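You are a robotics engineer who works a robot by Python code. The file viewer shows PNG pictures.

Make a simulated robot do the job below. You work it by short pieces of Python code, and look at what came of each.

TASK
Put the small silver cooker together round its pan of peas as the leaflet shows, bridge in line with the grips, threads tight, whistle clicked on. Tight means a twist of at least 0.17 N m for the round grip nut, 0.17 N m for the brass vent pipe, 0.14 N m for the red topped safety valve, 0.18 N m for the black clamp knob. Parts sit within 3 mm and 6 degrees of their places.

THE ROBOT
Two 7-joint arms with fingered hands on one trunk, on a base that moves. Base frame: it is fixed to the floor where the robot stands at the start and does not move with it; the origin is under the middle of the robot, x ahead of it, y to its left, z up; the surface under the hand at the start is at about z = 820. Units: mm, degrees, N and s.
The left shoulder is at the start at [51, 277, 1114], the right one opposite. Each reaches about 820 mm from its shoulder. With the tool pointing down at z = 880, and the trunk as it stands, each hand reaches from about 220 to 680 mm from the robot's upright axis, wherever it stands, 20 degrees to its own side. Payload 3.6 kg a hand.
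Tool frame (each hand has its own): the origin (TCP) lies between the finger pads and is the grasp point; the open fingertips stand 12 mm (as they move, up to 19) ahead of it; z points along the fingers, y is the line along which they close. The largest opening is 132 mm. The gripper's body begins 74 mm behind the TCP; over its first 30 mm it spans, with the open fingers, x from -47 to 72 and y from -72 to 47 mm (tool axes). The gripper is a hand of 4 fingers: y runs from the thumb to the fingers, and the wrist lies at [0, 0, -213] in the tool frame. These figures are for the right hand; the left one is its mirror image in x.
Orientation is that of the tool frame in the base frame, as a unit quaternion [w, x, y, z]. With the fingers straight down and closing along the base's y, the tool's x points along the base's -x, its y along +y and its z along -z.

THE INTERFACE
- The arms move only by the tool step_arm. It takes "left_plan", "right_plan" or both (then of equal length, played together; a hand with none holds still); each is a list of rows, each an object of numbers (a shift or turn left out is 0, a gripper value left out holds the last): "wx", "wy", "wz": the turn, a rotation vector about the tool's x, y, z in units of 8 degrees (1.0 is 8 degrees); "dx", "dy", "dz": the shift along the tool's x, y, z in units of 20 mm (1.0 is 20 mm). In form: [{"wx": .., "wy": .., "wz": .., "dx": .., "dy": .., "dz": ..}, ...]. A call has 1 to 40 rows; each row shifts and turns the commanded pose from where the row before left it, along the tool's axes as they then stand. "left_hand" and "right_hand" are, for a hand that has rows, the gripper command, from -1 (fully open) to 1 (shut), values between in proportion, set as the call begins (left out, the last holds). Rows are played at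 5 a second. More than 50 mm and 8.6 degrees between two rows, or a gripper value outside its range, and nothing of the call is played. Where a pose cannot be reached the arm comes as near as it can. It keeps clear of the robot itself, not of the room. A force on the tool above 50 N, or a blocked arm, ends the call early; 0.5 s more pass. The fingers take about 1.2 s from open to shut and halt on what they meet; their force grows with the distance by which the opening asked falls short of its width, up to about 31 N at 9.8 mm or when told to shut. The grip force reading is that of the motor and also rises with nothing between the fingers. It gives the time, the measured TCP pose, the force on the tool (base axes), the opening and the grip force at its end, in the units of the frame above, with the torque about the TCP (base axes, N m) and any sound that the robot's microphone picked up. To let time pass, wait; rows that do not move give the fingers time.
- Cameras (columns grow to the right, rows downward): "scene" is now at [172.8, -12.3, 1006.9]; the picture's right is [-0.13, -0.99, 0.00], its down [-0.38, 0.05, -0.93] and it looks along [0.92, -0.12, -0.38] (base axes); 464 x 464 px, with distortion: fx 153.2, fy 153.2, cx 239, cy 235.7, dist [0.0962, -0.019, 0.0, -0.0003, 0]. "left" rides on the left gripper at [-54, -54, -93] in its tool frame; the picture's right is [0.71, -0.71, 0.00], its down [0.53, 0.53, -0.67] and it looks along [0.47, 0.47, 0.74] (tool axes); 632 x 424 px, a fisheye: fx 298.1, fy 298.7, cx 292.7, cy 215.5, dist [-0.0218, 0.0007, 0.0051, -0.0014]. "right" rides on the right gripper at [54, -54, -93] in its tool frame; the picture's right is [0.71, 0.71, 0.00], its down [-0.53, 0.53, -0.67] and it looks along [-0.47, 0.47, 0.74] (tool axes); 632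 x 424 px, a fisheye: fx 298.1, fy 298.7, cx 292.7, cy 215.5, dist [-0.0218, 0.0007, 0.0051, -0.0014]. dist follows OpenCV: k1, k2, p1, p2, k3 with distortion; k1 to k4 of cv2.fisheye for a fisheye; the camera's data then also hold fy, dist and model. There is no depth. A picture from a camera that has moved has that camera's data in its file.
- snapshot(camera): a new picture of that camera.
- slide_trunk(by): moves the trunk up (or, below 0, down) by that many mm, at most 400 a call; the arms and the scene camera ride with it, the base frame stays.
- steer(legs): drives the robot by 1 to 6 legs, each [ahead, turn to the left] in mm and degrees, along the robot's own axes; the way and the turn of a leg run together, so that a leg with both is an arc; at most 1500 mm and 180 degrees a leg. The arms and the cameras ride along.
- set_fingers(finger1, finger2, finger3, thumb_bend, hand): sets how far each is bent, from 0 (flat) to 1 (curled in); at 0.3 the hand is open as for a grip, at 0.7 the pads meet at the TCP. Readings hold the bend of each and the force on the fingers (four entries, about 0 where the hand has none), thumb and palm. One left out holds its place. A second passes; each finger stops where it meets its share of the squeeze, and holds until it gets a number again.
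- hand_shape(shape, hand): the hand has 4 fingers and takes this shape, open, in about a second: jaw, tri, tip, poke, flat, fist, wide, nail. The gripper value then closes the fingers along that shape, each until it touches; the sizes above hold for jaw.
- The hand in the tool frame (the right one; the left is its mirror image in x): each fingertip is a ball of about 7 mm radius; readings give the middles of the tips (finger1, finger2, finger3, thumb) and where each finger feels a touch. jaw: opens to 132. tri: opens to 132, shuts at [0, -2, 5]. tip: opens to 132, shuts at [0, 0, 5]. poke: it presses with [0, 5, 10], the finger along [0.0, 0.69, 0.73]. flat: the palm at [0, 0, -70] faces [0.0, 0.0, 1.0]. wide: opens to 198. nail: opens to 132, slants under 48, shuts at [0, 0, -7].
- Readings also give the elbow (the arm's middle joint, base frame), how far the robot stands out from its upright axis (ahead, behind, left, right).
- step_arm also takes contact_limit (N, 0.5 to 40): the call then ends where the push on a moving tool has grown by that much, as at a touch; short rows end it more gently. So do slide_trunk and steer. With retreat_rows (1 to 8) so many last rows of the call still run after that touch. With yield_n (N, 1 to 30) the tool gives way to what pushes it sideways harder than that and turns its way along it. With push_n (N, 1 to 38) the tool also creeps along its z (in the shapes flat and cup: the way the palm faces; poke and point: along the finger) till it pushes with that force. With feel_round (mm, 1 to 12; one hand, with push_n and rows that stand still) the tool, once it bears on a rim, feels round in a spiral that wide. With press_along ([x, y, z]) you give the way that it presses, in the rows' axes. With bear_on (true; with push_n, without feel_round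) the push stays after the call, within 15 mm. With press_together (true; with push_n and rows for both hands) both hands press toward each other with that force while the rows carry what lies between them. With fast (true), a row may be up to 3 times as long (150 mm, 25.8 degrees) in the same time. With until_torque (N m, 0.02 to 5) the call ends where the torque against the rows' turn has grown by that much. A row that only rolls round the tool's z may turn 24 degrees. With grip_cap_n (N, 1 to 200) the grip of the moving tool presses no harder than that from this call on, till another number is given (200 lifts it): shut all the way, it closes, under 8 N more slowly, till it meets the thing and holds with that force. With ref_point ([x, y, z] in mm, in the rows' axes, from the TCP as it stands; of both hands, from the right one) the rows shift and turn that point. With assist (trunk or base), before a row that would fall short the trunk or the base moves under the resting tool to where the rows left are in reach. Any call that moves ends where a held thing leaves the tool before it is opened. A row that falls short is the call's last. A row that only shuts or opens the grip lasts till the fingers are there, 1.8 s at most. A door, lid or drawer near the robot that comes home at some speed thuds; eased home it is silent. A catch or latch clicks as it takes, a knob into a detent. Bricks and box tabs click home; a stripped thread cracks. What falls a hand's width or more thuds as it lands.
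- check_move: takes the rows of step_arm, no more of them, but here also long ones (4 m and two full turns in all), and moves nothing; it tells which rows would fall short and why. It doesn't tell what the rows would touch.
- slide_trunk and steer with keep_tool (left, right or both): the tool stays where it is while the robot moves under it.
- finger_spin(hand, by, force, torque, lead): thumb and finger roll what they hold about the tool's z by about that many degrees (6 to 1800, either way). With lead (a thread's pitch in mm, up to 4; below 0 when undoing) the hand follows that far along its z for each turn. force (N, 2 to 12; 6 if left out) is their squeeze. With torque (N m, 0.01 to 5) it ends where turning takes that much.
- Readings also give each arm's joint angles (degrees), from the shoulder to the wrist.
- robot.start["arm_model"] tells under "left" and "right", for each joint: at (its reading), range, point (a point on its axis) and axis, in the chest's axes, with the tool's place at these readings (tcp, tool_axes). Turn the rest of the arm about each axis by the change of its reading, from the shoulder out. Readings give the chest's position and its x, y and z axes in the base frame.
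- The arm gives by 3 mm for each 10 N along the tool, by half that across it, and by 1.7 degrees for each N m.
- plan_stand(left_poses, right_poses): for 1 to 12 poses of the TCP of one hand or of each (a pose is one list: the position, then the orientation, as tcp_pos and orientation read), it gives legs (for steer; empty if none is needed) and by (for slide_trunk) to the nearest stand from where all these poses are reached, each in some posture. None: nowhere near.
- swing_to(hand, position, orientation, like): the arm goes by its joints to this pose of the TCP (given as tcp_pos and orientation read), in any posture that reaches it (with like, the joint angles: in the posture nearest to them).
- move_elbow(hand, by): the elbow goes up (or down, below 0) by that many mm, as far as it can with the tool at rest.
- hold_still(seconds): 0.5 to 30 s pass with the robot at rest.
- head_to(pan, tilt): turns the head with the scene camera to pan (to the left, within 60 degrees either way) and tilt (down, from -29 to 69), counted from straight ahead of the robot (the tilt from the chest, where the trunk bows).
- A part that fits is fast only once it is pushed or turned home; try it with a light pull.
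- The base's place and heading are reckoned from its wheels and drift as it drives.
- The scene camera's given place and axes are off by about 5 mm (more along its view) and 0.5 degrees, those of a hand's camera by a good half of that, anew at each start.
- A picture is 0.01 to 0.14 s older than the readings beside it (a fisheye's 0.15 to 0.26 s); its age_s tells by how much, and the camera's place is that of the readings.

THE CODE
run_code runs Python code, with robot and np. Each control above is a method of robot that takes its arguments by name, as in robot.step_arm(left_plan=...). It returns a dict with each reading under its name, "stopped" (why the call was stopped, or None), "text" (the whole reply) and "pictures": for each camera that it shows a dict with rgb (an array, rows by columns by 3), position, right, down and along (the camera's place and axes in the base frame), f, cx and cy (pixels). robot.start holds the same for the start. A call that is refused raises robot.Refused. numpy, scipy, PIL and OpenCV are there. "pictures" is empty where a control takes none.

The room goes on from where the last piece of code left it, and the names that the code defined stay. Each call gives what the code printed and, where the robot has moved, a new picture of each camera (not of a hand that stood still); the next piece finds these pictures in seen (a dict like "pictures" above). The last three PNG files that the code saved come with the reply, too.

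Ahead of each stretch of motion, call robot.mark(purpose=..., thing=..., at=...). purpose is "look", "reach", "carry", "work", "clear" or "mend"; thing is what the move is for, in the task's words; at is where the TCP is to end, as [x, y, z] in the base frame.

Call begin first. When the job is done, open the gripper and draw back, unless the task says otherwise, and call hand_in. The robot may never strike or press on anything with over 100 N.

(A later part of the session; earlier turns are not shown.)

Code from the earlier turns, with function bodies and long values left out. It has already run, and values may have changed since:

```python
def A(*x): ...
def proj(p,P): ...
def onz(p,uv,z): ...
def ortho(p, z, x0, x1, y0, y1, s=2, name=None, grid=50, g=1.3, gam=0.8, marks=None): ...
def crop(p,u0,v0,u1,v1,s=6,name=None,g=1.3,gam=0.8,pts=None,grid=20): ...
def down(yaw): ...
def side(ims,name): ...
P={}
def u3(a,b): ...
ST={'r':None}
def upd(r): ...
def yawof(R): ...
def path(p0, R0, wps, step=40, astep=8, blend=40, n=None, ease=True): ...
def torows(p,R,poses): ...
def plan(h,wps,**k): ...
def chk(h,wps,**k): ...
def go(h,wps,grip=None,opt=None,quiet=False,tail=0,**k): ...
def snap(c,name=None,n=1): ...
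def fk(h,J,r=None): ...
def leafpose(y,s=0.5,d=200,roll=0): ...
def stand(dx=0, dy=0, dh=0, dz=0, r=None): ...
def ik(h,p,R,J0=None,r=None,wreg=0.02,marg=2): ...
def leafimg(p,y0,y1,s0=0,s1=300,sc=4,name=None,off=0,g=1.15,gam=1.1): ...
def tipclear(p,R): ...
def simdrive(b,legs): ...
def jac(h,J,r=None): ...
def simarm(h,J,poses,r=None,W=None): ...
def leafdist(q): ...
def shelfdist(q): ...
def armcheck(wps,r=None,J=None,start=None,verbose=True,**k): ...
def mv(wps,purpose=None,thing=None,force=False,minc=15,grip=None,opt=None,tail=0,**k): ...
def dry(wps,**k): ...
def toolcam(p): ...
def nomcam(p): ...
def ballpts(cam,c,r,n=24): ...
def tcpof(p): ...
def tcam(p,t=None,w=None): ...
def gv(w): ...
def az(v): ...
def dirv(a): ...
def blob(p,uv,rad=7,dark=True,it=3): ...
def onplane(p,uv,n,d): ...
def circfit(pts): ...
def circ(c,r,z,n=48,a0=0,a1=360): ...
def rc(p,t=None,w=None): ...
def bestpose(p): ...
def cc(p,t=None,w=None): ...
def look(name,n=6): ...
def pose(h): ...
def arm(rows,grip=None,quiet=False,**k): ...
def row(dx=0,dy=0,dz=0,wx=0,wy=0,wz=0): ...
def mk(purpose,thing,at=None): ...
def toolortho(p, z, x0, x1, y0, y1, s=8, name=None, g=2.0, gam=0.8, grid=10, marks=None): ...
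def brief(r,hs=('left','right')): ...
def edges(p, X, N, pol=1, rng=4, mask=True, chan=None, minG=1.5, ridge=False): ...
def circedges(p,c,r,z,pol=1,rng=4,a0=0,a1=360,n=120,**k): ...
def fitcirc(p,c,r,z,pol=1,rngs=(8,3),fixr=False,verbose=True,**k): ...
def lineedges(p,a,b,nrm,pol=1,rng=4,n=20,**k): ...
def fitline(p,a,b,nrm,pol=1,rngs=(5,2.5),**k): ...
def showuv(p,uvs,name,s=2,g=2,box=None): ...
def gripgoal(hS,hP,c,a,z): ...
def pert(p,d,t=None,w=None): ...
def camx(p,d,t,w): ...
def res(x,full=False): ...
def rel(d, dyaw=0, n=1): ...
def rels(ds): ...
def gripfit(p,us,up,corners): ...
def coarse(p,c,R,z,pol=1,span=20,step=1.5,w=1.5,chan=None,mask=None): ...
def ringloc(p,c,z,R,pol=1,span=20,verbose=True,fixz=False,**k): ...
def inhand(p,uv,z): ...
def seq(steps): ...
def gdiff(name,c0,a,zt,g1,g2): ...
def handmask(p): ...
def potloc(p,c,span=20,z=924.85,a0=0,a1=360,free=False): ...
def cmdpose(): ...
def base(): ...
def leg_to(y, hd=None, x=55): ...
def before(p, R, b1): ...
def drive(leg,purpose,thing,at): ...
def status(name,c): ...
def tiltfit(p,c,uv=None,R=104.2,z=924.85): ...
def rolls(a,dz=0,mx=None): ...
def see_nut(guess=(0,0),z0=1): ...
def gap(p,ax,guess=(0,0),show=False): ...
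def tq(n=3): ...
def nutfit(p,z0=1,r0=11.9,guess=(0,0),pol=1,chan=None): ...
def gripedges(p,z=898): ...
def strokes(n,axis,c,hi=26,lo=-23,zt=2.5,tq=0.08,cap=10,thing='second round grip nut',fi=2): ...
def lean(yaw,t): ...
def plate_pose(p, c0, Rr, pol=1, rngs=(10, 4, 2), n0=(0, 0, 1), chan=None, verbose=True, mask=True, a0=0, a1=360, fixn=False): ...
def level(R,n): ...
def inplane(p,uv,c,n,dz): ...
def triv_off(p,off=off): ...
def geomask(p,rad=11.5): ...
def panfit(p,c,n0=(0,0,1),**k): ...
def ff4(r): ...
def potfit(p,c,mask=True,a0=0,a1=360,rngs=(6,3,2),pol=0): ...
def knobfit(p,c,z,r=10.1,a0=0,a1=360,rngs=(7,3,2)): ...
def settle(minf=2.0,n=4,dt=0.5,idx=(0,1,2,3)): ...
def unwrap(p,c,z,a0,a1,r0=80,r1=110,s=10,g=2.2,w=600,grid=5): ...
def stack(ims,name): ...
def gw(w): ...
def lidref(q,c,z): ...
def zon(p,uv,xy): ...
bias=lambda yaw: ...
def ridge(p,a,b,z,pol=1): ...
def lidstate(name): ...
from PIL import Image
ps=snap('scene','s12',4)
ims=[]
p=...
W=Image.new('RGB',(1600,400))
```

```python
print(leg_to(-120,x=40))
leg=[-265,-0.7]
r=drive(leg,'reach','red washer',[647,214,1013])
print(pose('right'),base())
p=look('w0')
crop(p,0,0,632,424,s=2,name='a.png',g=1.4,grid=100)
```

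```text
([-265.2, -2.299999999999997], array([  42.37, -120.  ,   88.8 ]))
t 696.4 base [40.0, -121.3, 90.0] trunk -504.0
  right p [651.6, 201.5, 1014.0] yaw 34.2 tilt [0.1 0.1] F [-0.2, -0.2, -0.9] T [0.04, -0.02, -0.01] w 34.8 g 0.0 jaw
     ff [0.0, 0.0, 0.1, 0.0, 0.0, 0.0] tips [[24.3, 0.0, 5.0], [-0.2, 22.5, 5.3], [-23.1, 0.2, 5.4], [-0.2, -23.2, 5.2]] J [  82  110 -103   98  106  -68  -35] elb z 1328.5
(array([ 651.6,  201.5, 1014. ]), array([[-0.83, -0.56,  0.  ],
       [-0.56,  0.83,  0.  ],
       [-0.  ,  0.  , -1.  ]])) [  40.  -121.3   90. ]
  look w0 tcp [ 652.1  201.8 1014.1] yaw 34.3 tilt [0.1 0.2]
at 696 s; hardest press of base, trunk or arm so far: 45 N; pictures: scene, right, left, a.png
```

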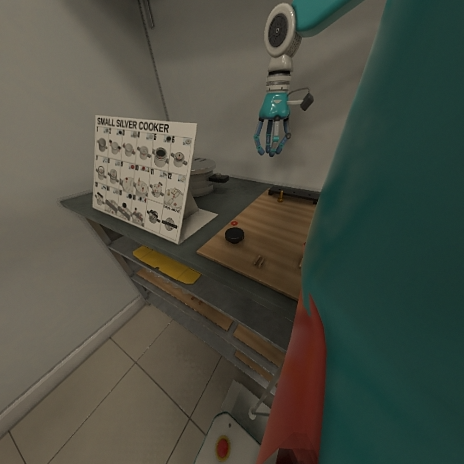

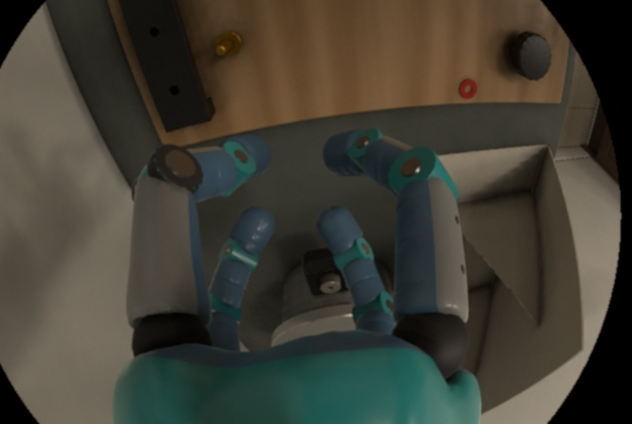

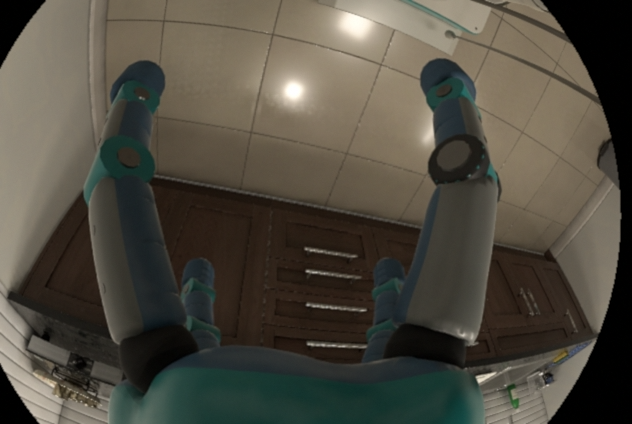

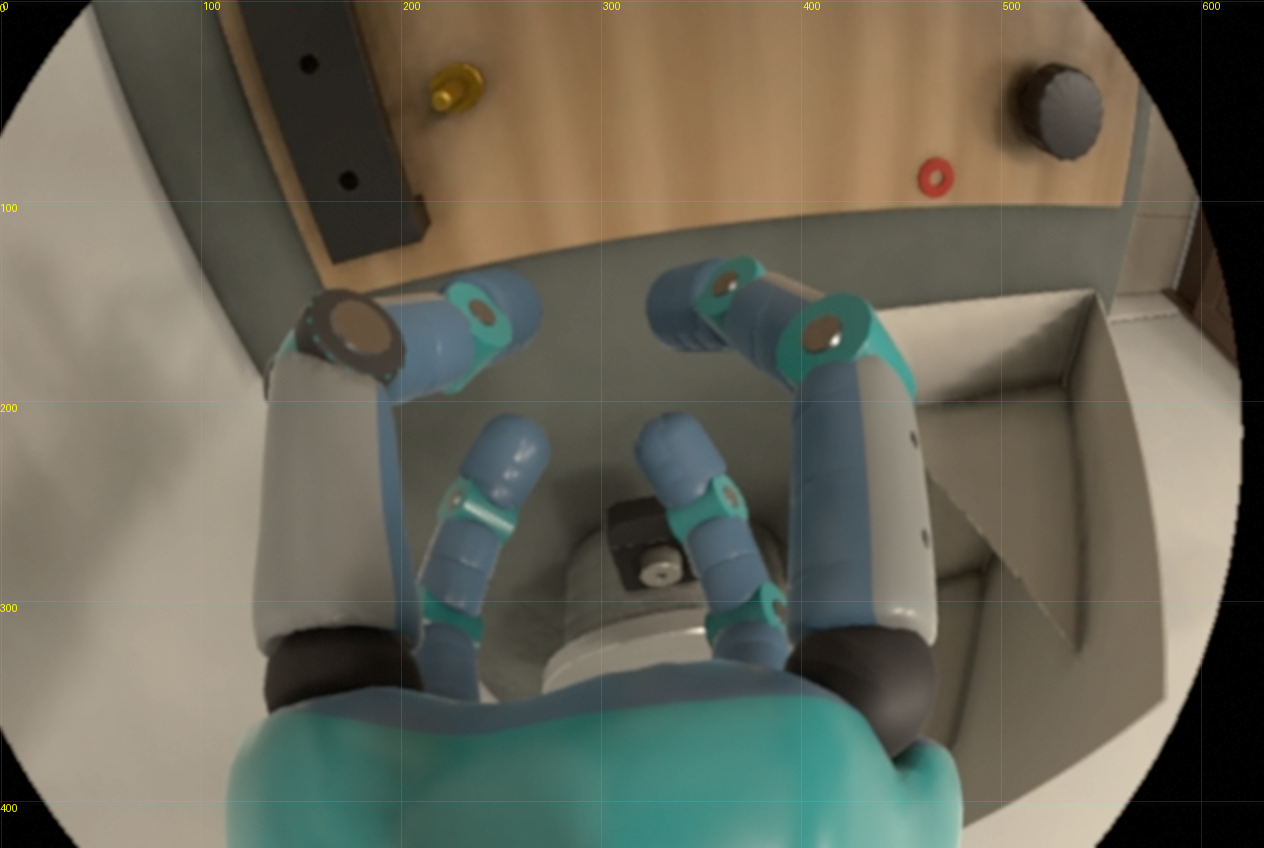

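```python
p=P['w0']
def redblob(p,uv,rad=14):
    im=p['rgb'].astype(float); u,v=int(uv[0]),int(uv[1])
    sub=im[max(v-rad,0):v+rad+1,u-rad:u+rad+1]
    red=sub[...,0]/(sub[...,1]+sub[...,2]+10)
    return red
print('washer',onz(p,(467.5,88.5),831))
print('vent base',onz(p,(229,43.5),835))
print('leaflet corner',onz(p,(547,145),830), 'board corner',onz(p,(560,103),829))
ortho(p,831,340,560,120,400,s=4,name='a.png',grid=20,g=1.4)
W0=onz(p,(467.5,88.5),831)
wps=[(A([W0[0]+45,W0[1]-12,915]),down(66)),(A([W0[0],W0[1],872]),down(75))]
dry(wps)
```

```text
washer [471.25 229.25 831.  ]
vent base [700.15 155.46 835.  ]
leaflet corner [320.57 308.85 830.  ] board corner [312.8  245.65 829.  ]
clear: shelf 99 leaflet arm -4 hand 13 | elbow z 1276..1328 end [ 599.   54. 1277.] J [  74.   85. -109.  113.   83.  -49.  -31.] err 0.0
every row is in reach
at 696 s; hardest press of base, trunk or arm so far: 45 N; pictures: scene, a.png
```

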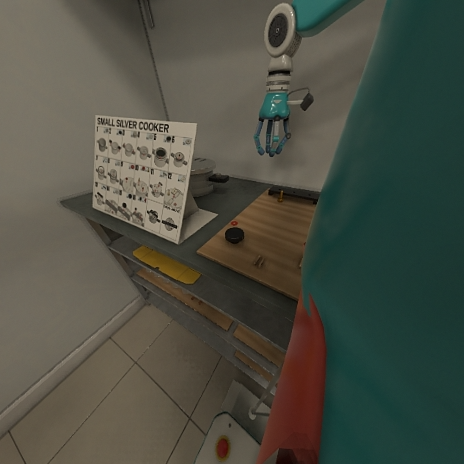

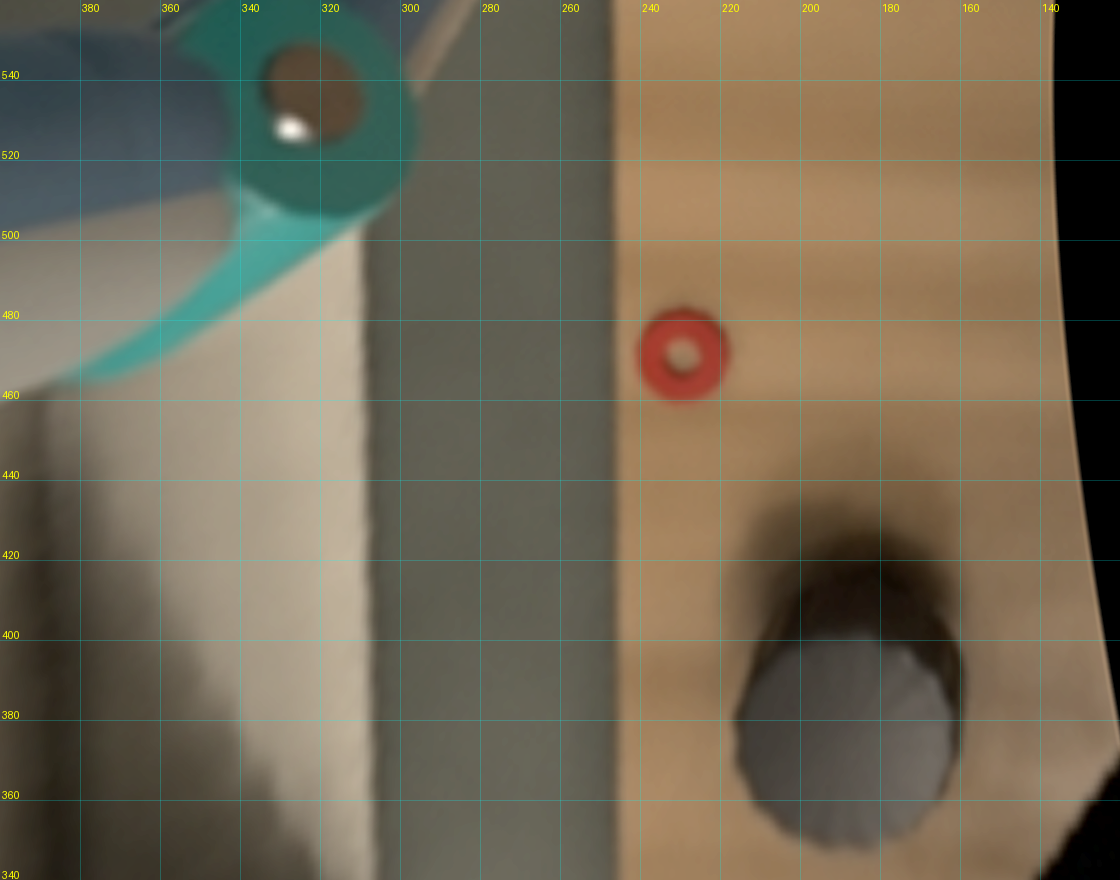

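```python
mk('reach','red washer',[W0[0],W0[1],872])
r=upd(robot.hand_shape(shape='nail',hand='right')); brief(r,'right')
wps=[(A([W0[0]+50,W0[1]-22,912]),down(64)),(A([W0[0],W0[1]-2,866]),down(75))]
r=mv(wps,'reach','red washer',grip=gv(33),minc=-8,opt=dict(grip_cap_n=5))
p=look('w1')
brief(ST['r'],'right')
crop(p,0,0,632,424,s=2,name='a.png',g=1.4,grid=100)
```

```text
t 697.3 base [40.0, -121.2, 90.0] trunk -504.0
  right p [652.4, 201.6, 1015.2] yaw 34.2 tilt [0.1 0.1] F [0.2, -0.1, -0.3] T [-0.02, 0.0, -0.02] w 124.5 g 0.1 nail
     ff [0.0, 0.1, 0.0, 0.1, 0.0, 0.0] tips [[90.5, 0.4, -4.1], [-0.8, 71.9, 5.8], [-88.6, -0.6, -2.9], [0.1, -70.9, 6.1]] J [  82  110 -103   98  106  -68  -35] elb z 1328.5
clear: shelf 100 leaflet arm -2 hand 16 | elbow z 1273..1327 end [ 598.   55. 1273.] J [  73.   84. -109.  113.   82.  -48.  -31.] err 0.0
t 699.3 base [40.0, -121.3, 90.0] trunk -504.0
  right p [469.5, 224.7, 864.0] yaw 75.3 tilt [-0.   0.3] F [-0.2, 0.0, -1.1] T [0.0, -0.01, 0.01] w 43.6 g 2.8 nail
     ff [0.1, 0.0, 0.0, 0.0, 0.1, 0.0] tips [[95.3, 0.3, -9.9], [0.6, 24.0, -5.8], [-92.3, 0.5, -5.7], [0.0, -27.5, -5.5]] J [  71   85 -107  113   81  -48  -30] elb z 1275.6
  look w1 tcp [469.2 225.1 864.3] yaw 75.4 tilt [-0.1  0.3]
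t 699.3 base [40.0, -121.3, 90.0] trunk -504.0
  right p [469.5, 224.7, 864.0] yaw 75.3 tilt [-0.   0.3] F [-0.2, 0.0, -1.1] T [0.0, -0.01, 0.01] w 43.6 g 2.8 nail
     ff [0.1, 0.0, 0.0, 0.0, 0.1, 0.0] tips [[95.3, 0.3, -9.9], [0.6, 24.0, -5.8], [-92.3, 0.5, -5.7], [0.0, -27.5, -5.5]] J [  71   85 -107  113   81  -48  -30] elb z 1275.6
at 699 s; hardest press of base, trunk or arm so far: 45 N; pictures: scene, right, a.png
```

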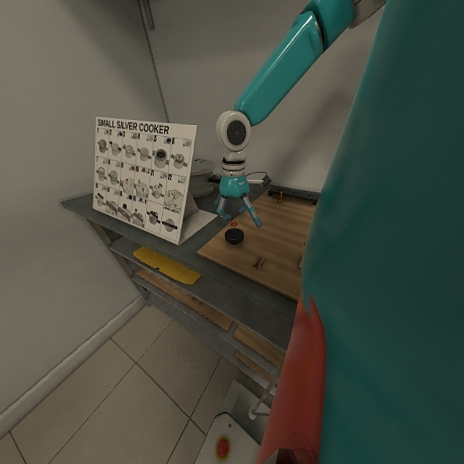

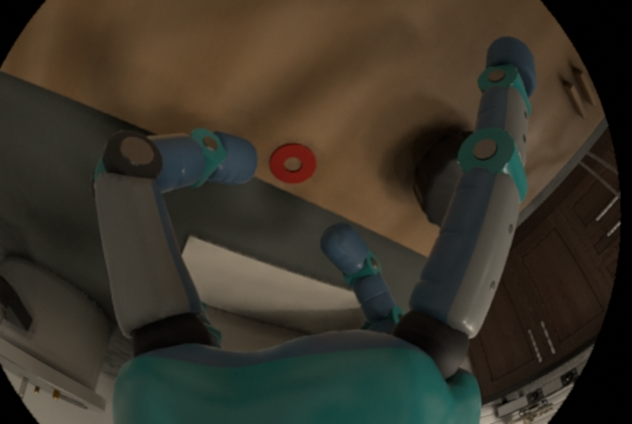

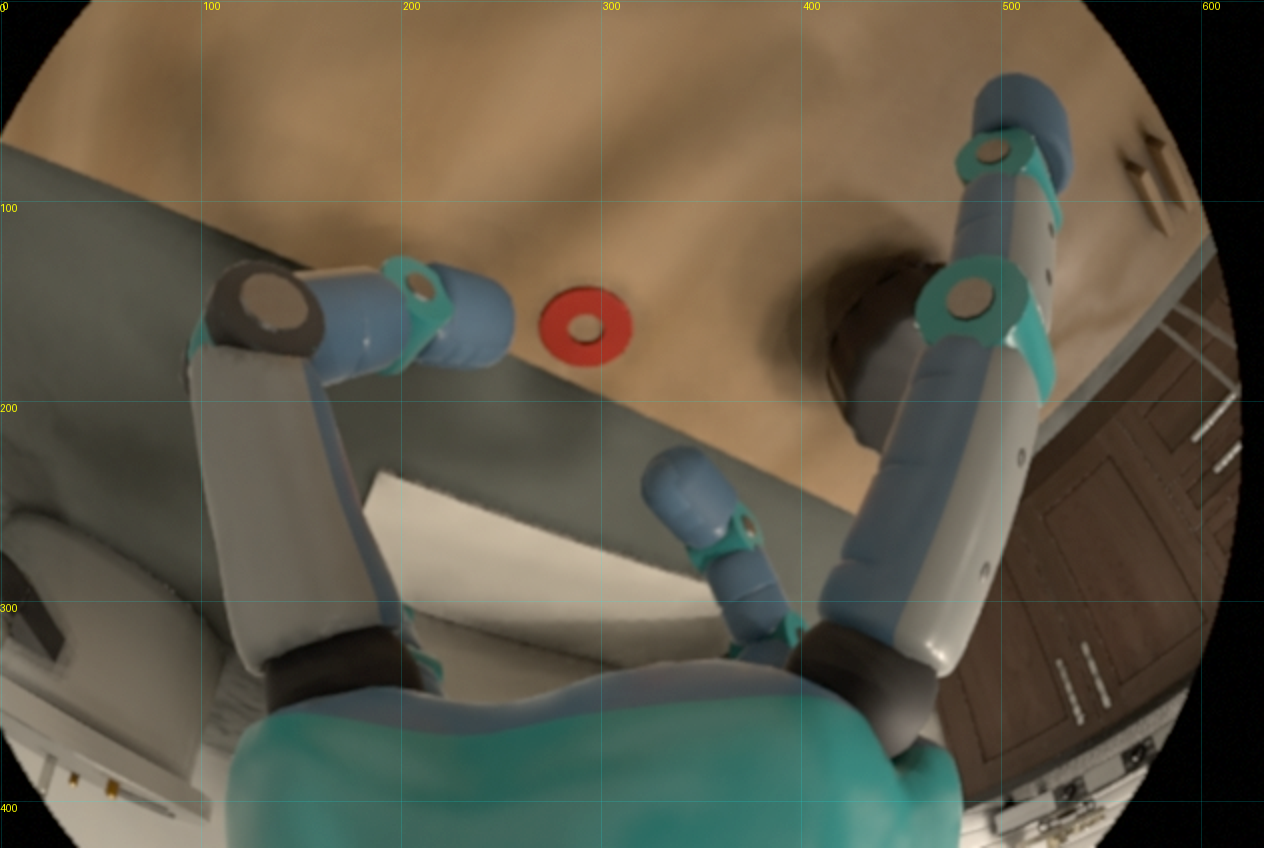

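```python
r=upd(robot.hold_still(seconds=0.5)); brief(r,'right')
p=look('w2')
RED=(1.5,-1.5,0)
def redfit(p,c,z,r=11.5,a0=0,a1=360,rngs=(5,2.5)):
    return fitcirc(p,c,r,z,pol=-1,rngs=rngs,chan=(1.5,-2.0,-0.0),a0=a0,a1=a1,mask=False)
try:
    print(redfit(p,onz(p,(293,163),831)[:2],831))
    print(fitcirc(p,onz(p,(293,163),831)[:2],4.6,831,pol=1,rngs=(2.5,1.5),chan=(1.5,-2.0,0),mask=False))
except Exception as e:
    print('err',e)
tp=p['tp']
ortho(p,831,tp[0]-40,tp[0]+40,tp[1]-40,tp[1]+40,s=10,name='a.png',grid=10,g=1.5)
```

```text
t 699.9 base [40.0, -121.2, 90.0] trunk -504.0
  right p [469.8, 224.6, 864.0] yaw 75.3 tilt [-0.   0.3] F [-0.1, 0.7, 0.4] T [-0.03, 0.02, -0.02] w 34.3 g 0.0 nail
     ff [0.0, 0.1, 0.1, 0.1, 0.1, 0.0] tips [[92.5, 0.0, -6.3], [-0.2, 23.9, -6.8], [-91.1, -0.1, -5.0], [-0.2, -22.5, -6.4]] J [  71   85 -107  113   81  -48  -30] elb z 1273.5
  >> left_mean force: [0.05, 0.04, -0.19]
  >> right_mean force: [0.11, 0.28, -0.16]
  look w2 tcp [469.6 225.1 864.3] yaw 75.3 tilt [-0.1  0.3]
numpy/_core/fromnumeric.py:3860: RuntimeWarning: Mean of empty slice.
  return _methods._mean(a, axis=axis, dtype=dtype,
numpy/_core/_methods.py:144: RuntimeWarning: invalid value encountered in scalar divide
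  ret = ret.dtype.type(ret / rcount)
  circle [470.09 227.38] r 11.50 z 831 n 0 inl 0 med nan
(array([470.09, 227.38]), np.float64(11.5), array([], shape=(0, 2), dtype=float64))
  circle [470.09 227.38] r 4.60 z 831 n 0 inl 0 med nan
(array([470.09, 227.38]), np.float64(4.6), array([], shape=(0, 2), dtype=float64))
at 700 s; hardest press of base, trunk or arm so far: 45 N; pictures: scene, right, a.png
```

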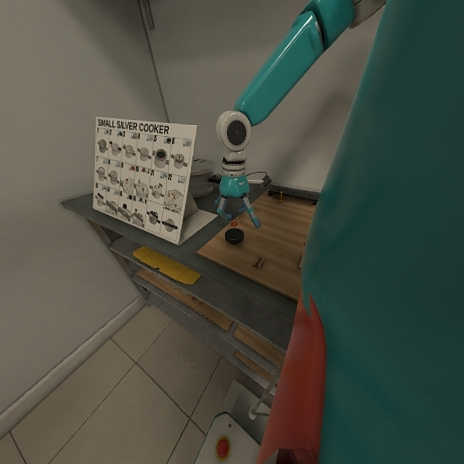

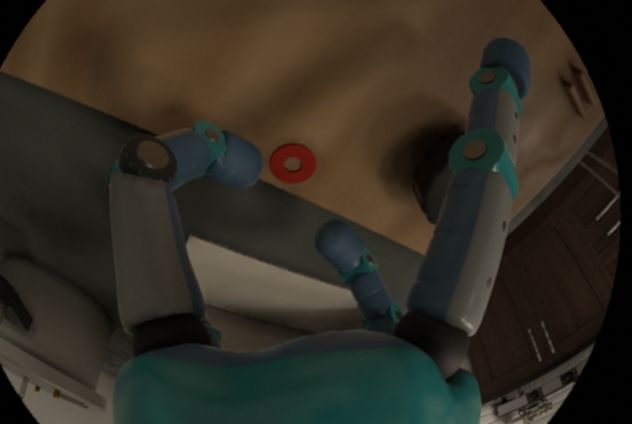

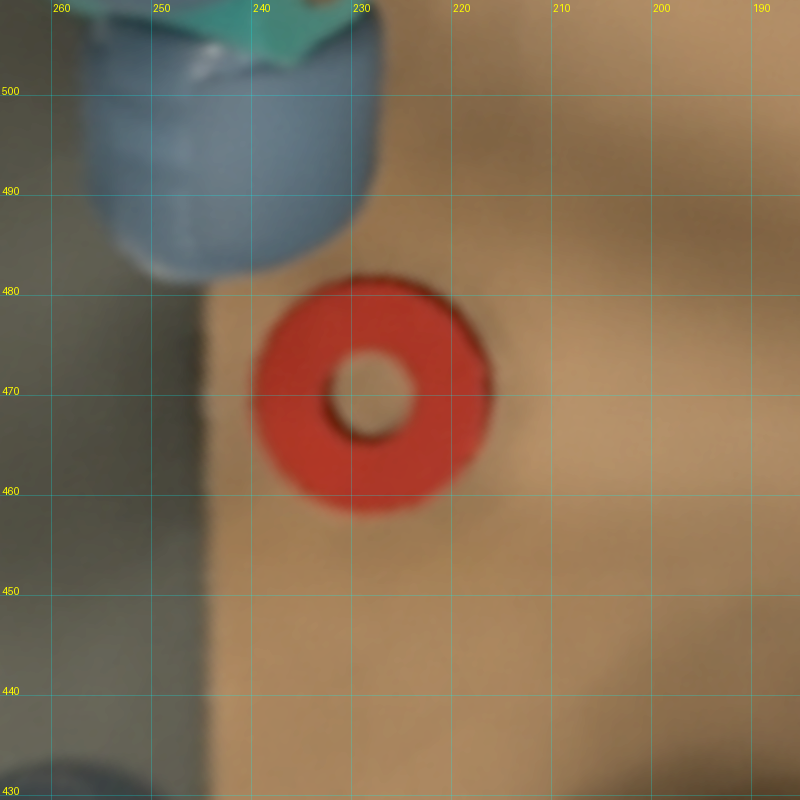

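```python
for i in range(2):
    r=upd(robot.hold_still(seconds=0.7)); print(r['right_fingertips'], r['right_width'])
print({k:v for k,v in r.items() if k.startswith('right')})
```

```text
[[90.1, -0.4, -3.7], [-0.2, 23.9, -6.8], [-94.6, 0.1, -7.2], [-0.2, -22.5, -6.4]] 33.4
[[90.1, -0.4, -3.7], [-0.2, 23.9, -6.8], [-94.4, 0.4, -7.3], [-0.2, -22.5, -6.4]] 33.4
{'right_tcp_pos': [469.9, 224.6, 864.1], 'right_orientation': [0.001, -0.611, 0.792, 0.002], 'right_force': [0.7, -0.5, -1.0], 'right_mean force': [-0.04, 0.18, 0.15], 'right_torque': [0.02, 0.03, -0.02], 'right_width': 33.4, 'right_grip_force': 0.0, 'right_shape': 'nail', 'right_bend': [0.11, 0.65, 0.07, 0.53], 'right_finger forces': [0.1, 0.0, 0.1, 0.1, 0.1, 0.0], 'right_fingertips': [[90.1, -0.4, -3.7], [-0.2, 23.9, -6.8], [-94.4, 0.4, -7.3], [-0.2, -22.5, -6.4]], 'right_joint angles': [71.1, 84.9, -107.0, 113.3, 80.7, -48.4, -30.3], 'right_elbow': [603.9, 51.6, 1273.5]}
at 701 s; hardest press of base, trunk or arm so far: 45 N; pictures: scene
```

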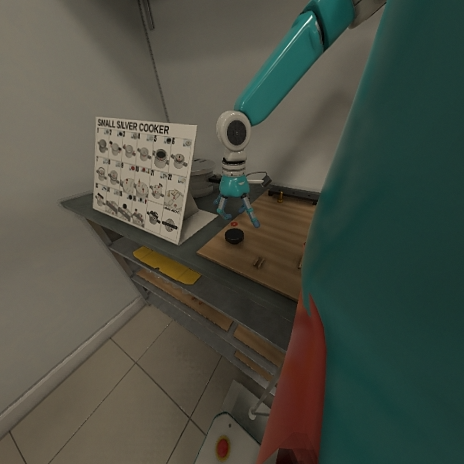

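```python
tgt=A([470.1,229.2,836])
p0,R0=pose('right')
mk('reach','red washer',tgt)
d=tgt-p0
r=arm(seq([(d[0]*0.6,d[1]*0.6,-11),(d[0]*0.4,d[1]*0.4,-9),(0,0,-5),(0,0,d[2]+25)]),contact_limit=3)
p=look('w3'); tp=p['tp']
ortho(p,831,tp[0]-40,tp[0]+40,tp[1]-40,tp[1]+40,s=10,name='a.png',grid=10,g=1.5)
print(ST['r']['right_fingertips'])
```

```text
t 703.0 base [40.0, -121.2, 90.0] trunk -504.0
  right p [471.7, 229.8, 836.1] yaw 75.3 tilt [-0.   0.3] F [-0.2, -0.1, 0.1] T [-0.02, 0.03, 0.03] w 33.4 g 0.0 nail
     ff [0.0, 0.0, 0.0, 0.0, 0.0, 0.0] tips [[90.1, -0.4, -3.7], [-0.2, 23.9, -6.8], [-94.4, 0.4, -7.3], [-0.2, -22.5, -6.4]] J [  68   81 -107  109   79  -46  -30] elb z 1253.4
  look w3 tcp [471.5 230.4 836.1] yaw 75.3 tilt [-0.1  0.3]
[[90.1, -0.4, -3.7], [-0.2, 23.9, -6.8], [-94.4, 0.4, -7.3], [-0.2, -22.5, -6.4]]
at 703 s; hardest press of base, trunk or arm so far: 45 N; pictures: scene, right, a.png
```

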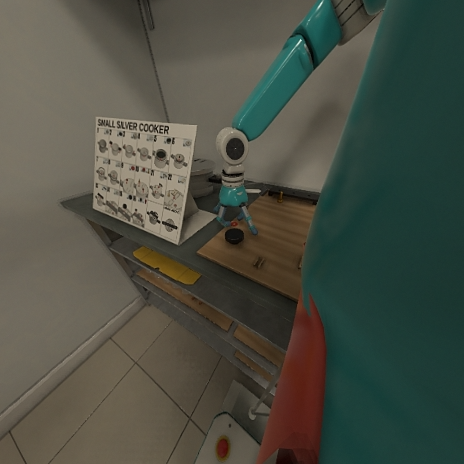

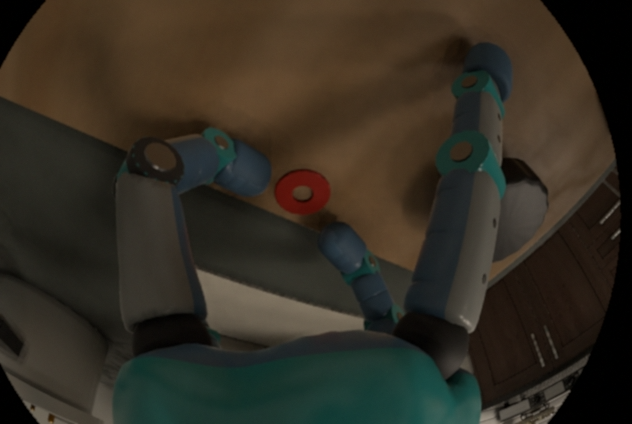

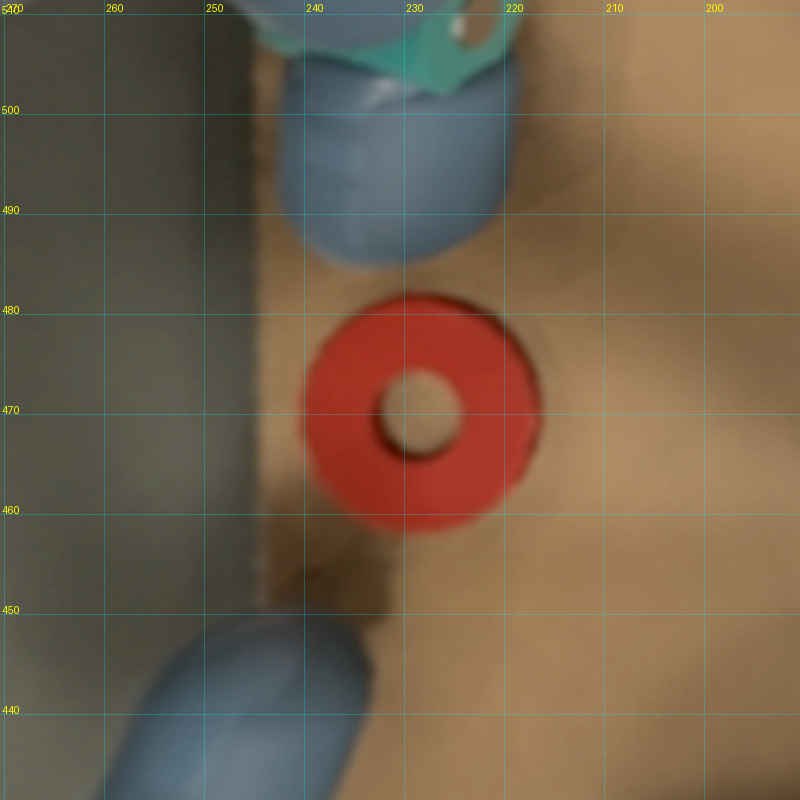

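```python
mk('reach','red washer',[470.1,229.7,829])
r=arm(seq([(-1.1,-0.6,-3),(0,0,-1)])+[row()]*8,push_n=3.5)
print(r['text'][:600])
```

```text
t 705.4 base [40.0, -121.2, 90.0] trunk -504.0
  right p [470.5, 230.8, 828.5] yaw 75.3 tilt [-0.1  0.2] F [0.3, -0.3, 3.8] T [0.0, 0.05, 0.02] w 33.1 g 0.0 nail
     ff [0.0, 1.9, 0.1, 0.1, 2.0, 0.1] tips [[93.9, -0.4, -8.5], [-0.2, 23.9, -6.8], [-94.4, 0.4, -7.3], [-0.2, -22.5, -6.4]] J [  67   80 -107  108   79  -45  -30] elb z 1250.2
  >> left_mean force: [0.03, -0.1, 0.19]
  >> right_mean force: [0.09, 0.2, 2.83]
  >> right_touch: [-, [1.7, 20.2, 0.2], -, [1.2, -22.1, -1.1]]
time_s: 705.4
left_tcp_pos: [-258.1, 176.9, 979.3]
left_orientation: [-0.001, -0.501, 0.865, 0.0]
left_force: [-0.5, 0.4, 0.5]
left_mean force: [0.03, -0.1, 0.19]
left_torque: [0.0, 0.01, 0.02]
left_width: 131.8
left_grip_force: 0.1
left_shape: jaw
left_bend: [0.3, 0.3, 0.3, 0.3]
left_finger forces: [0.0, 0.1, 0.0, 0.0, 0.0, 0.1]
left_fingertips: [[-72.7, -0.3, 5.1], [0.4, 73.5, 4.9], [72.9, 0.0, 4.3], [-0.4, -72.8, 4.9]]
left_joint angles: [61.5, 81.2, -70.1, 139.1, -97.8, 78.7, -47.8]
left_elbow: [-519.4, 61.8, 1257.2]
right_tcp_pos: [470.5, 230.8, 828.5]
right_orientation: [0.0, -0.611, 0.7
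at 705 s; hardest press of base, trunk or arm so far: 45 N; pictures: scene, right
```

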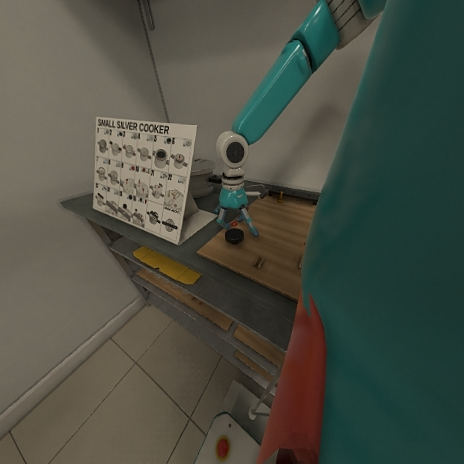

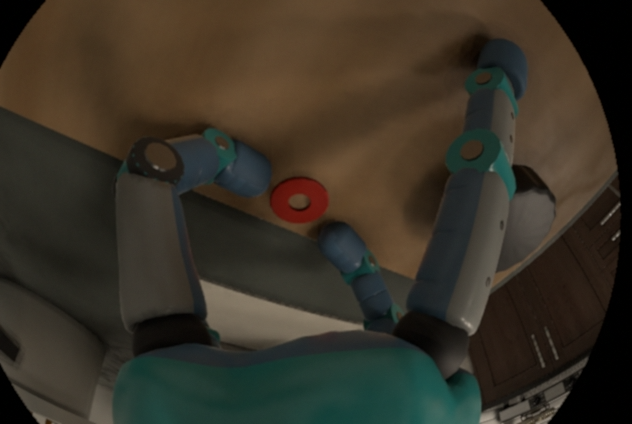

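```python
mk('reach','red washer',[470.5,230.8,829])
r=arm([row()]*8,grip=1,grip_cap_n=5,push_n=3)
p=look('w4'); 
crop(p,200,130,400,290,s=5,name='a.png',g=1.8,grid=20)
brief(ST['r'],'right')
```

```text
t 707.5 base [40.0, -121.2, 90.0] trunk -504.0
  right p [469.2, 227.9, 829.8] yaw 75.1 tilt [-0.2 -0.3] F [-0.3, -1.2, 3.7] T [-0.21, 0.09, 0.01] w 18.9 g 5.2 nail
     ff [2.4, 4.4, 0.0, 0.0, 4.6, 0.0] tips [[91.0, -0.2, -5.0], [0.2, 13.9, -7.0], [-80.1, 0.0, 2.3], [0.3, -17.5, -7.1]] J [  67   80 -107  108   80  -46  -30] elb z 1249.2
  >> left_mean force: [0.04, 0.21, -0.06]
  >> right_mean force: [-0.13, -0.5, 3.53]
  >> right_touch: [[91.5, 0.2, -0.2], [3.3, 10.5, -1.1], -, [-1.6, -13.7, -1.3]]
  look w4 tcp [469.6 228.3 829.6] yaw 75.2 tilt [-0.2 -0.3]
t 707.5 base [40.0, -121.2, 90.0] trunk -504.0
  right p [469.2, 227.9, 829.8] yaw 75.1 tilt [-0.2 -0.3] F [-0.3, -1.2, 3.7] T [-0.21, 0.09, 0.01] w 18.9 g 5.2 nail
     ff [2.4, 4.4, 0.0, 0.0, 4.6, 0.0] tips [[91.0, -0.2, -5.0], [0.2, 13.9, -7.0], [-80.1, 0.0, 2.3], [0.3, -17.5, -7.1]] J [  67   80 -107  108   80  -46  -30] elb z 1249.2
  >> left_mean force: [0.04, 0.21, -0.06]
  >> right_mean force: [-0.13, -0.5, 3.53]
  >> right_touch: [[91.5, 0.2, -0.2], [3.3, 10.5, -1.1], -, [-1.6, -13.7, -1.3]]
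at 707 s; hardest press of base, trunk or arm so far: 45 N; pictures: scene, right, a.png
```

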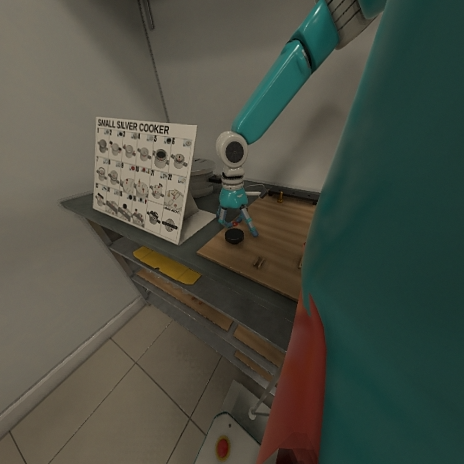

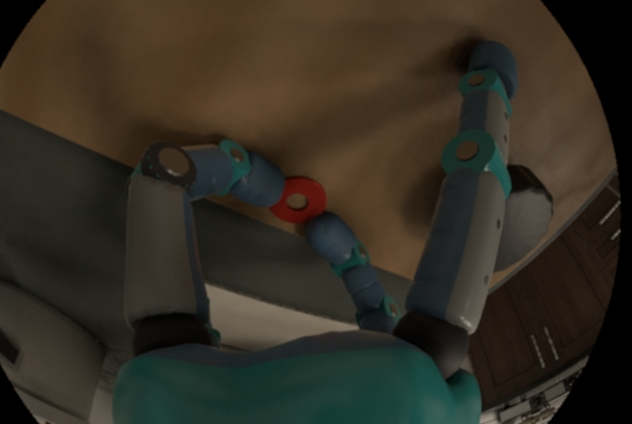

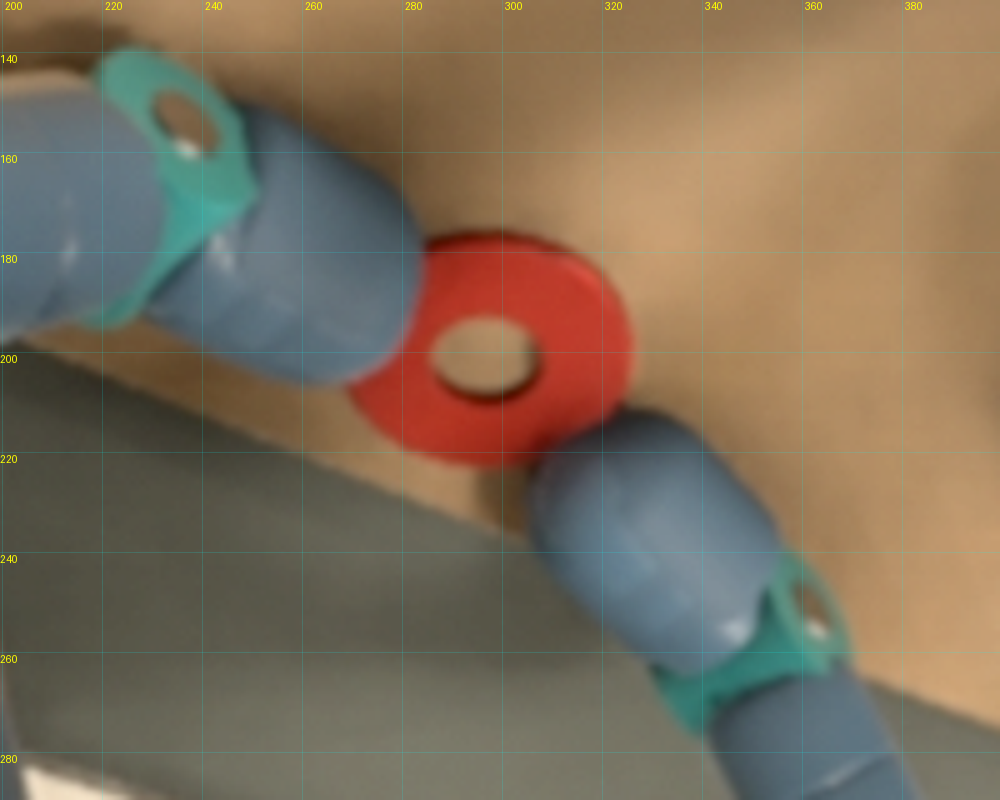

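```python
mk('carry','red washer',[469.5,228,862])
r=arm(seq([(0,0,8)]*4))
p=look('w5'); 
crop(p,200,130,400,290,s=5,name='a.png',g=1.8,grid=20)
brief(ST['r'],'right')
```

```text
t 708.8 base [40.0, -121.2, 90.0] trunk -507.0
  right p [470.3, 228.9, 859.7] yaw 75.2 tilt [-0.1  0.2] F [-0.6, 0.4, 0.9] T [0.0, 0.01, 0.02] w 18.9 g 5.4 nail
     ff [0.0, 3.9, 0.1, 0.0, 4.1, 0.0] tips [[87.1, -0.1, -2.0], [0.2, 13.9, -7.0], [-80.1, 0.0, 2.3], [0.3, -17.5, -7.1]] J [  70   84 -106  112   81  -49  -31] elb z 1265.1
  >> right_touch: [-, [2.3, 10.9, -1.0], -, [-0.6, -12.7, -1.2]]
  look w5 tcp [470.4 229.6 859.9] yaw 75.2 tilt [-0.1  0.1]
t 708.8 base [40.0, -121.2, 90.0] trunk -507.0
  right p [470.3, 228.9, 859.7] yaw 75.2 tilt [-0.1  0.2] F [-0.6, 0.4, 0.9] T [0.0, 0.01, 0.02] w 18.9 g 5.4 nail
     ff [0.0, 3.9, 0.1, 0.0, 4.1, 0.0] tips [[87.1, -0.1, -2.0], [0.2, 13.9, -7.0], [-80.1, 0.0, 2.3], [0.3, -17.5, -7.1]] J [  70   84 -106  112   81  -49  -31] elb z 1265.1
  >> right_touch: [-, [2.3, 10.9, -1.0], -, [-0.6, -12.7, -1.2]]
at 709 s; hardest press of base, trunk or arm so far: 45 N; pictures: scene, right, a.png
```

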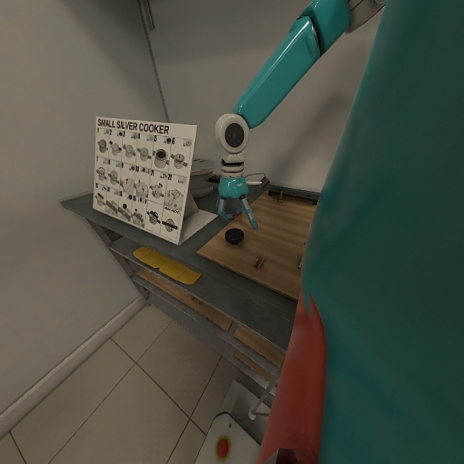

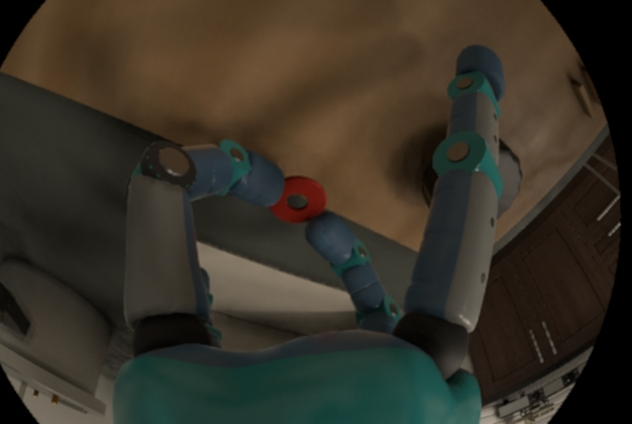

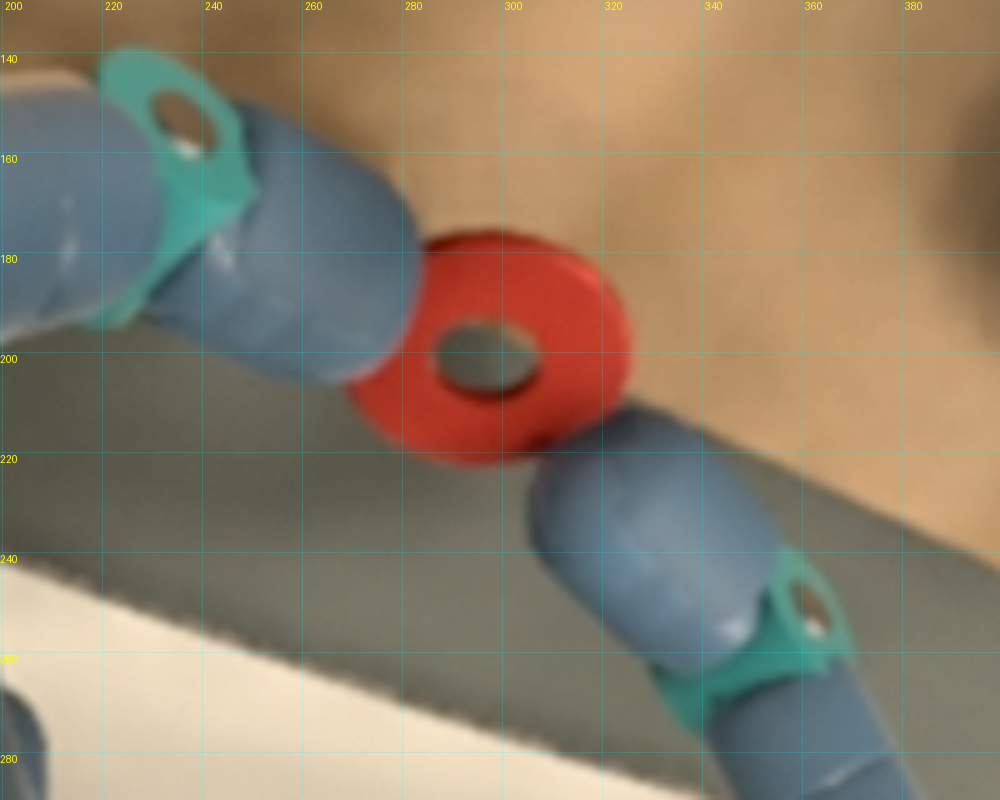

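```python
wps=[(A([545,205,915]),down(66)),(A([655,225,1003]),down(45))]
r=mv(wps,'carry','red washer',minc=-8)
if r is not None and not r['stopped']:
    leg,b1=leg_to(225,x=38); print(leg,b1)
    r=drive(leg,'carry','red washer',[650,575,1003])
    p=look('w6')
    crop(p,0,0,632,424,s=2,name='a.png',g=1.5,grid=100)
```

```text
clear: shelf 103 leaflet arm 0 hand 25 | elbow z 1275..1324 end [ 619.  -41. 1324.] J [  78.  105. -101.   93.  107.  -66.  -47.] err 0.0
t 710.7 base [40.0, -121.2, 90.0] trunk -497.0
  right p [643.2, 225.7, 993.8] yaw 47.1 tilt [-0.2 -0.2] F [-0.1, 1.1, -0.2] T [0.01, -0.04, 0.02] w 5.2 g 0.0 nail
     ff [0.0, 0.1, 0.0, 0.0, 0.0, 0.0] tips [[91.3, 0.3, -4.7], [0.5, 9.0, -7.0], [-94.8, -0.3, -9.3], [0.2, -10.4, -6.9]] J [ 77 105 -98  95 106 -67 -46] elb z 1315.3
  >> heard: thud
  >> stopped in row 7 (right hand): the held thing left the tool; the commanded pose is now the measured one
at 711 s; hardest press of base, trunk or arm so far: 45 N; pictures: scene, right
```

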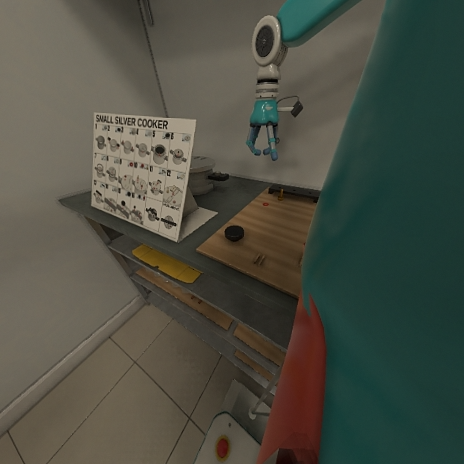

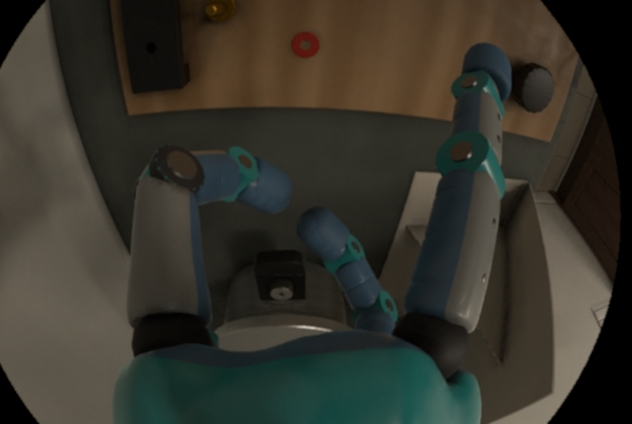

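```python
p=look('w6')
crop(p,220,140,380,280,s=7,name='a.png',g=2.5,grid=20)
W0=onz(p,(305.5,44.5),831); print(W0)
ortho(p,831,520,800,120,300,s=4,name='b.png',grid=20,g=1.6)
crop(P['w2'],190,110,400,300,s=5,name='c.png',g=2.5,grid=20)
```

```text
look w6 tcp [642.3 225.2 993.8] yaw 47.0 tilt [-0.3 -0.2]
[633.58 186.11 831.  ]
at 711 s; hardest press of base, trunk or arm so far: 45 N; pictures: a.png, b.png, c.png
```

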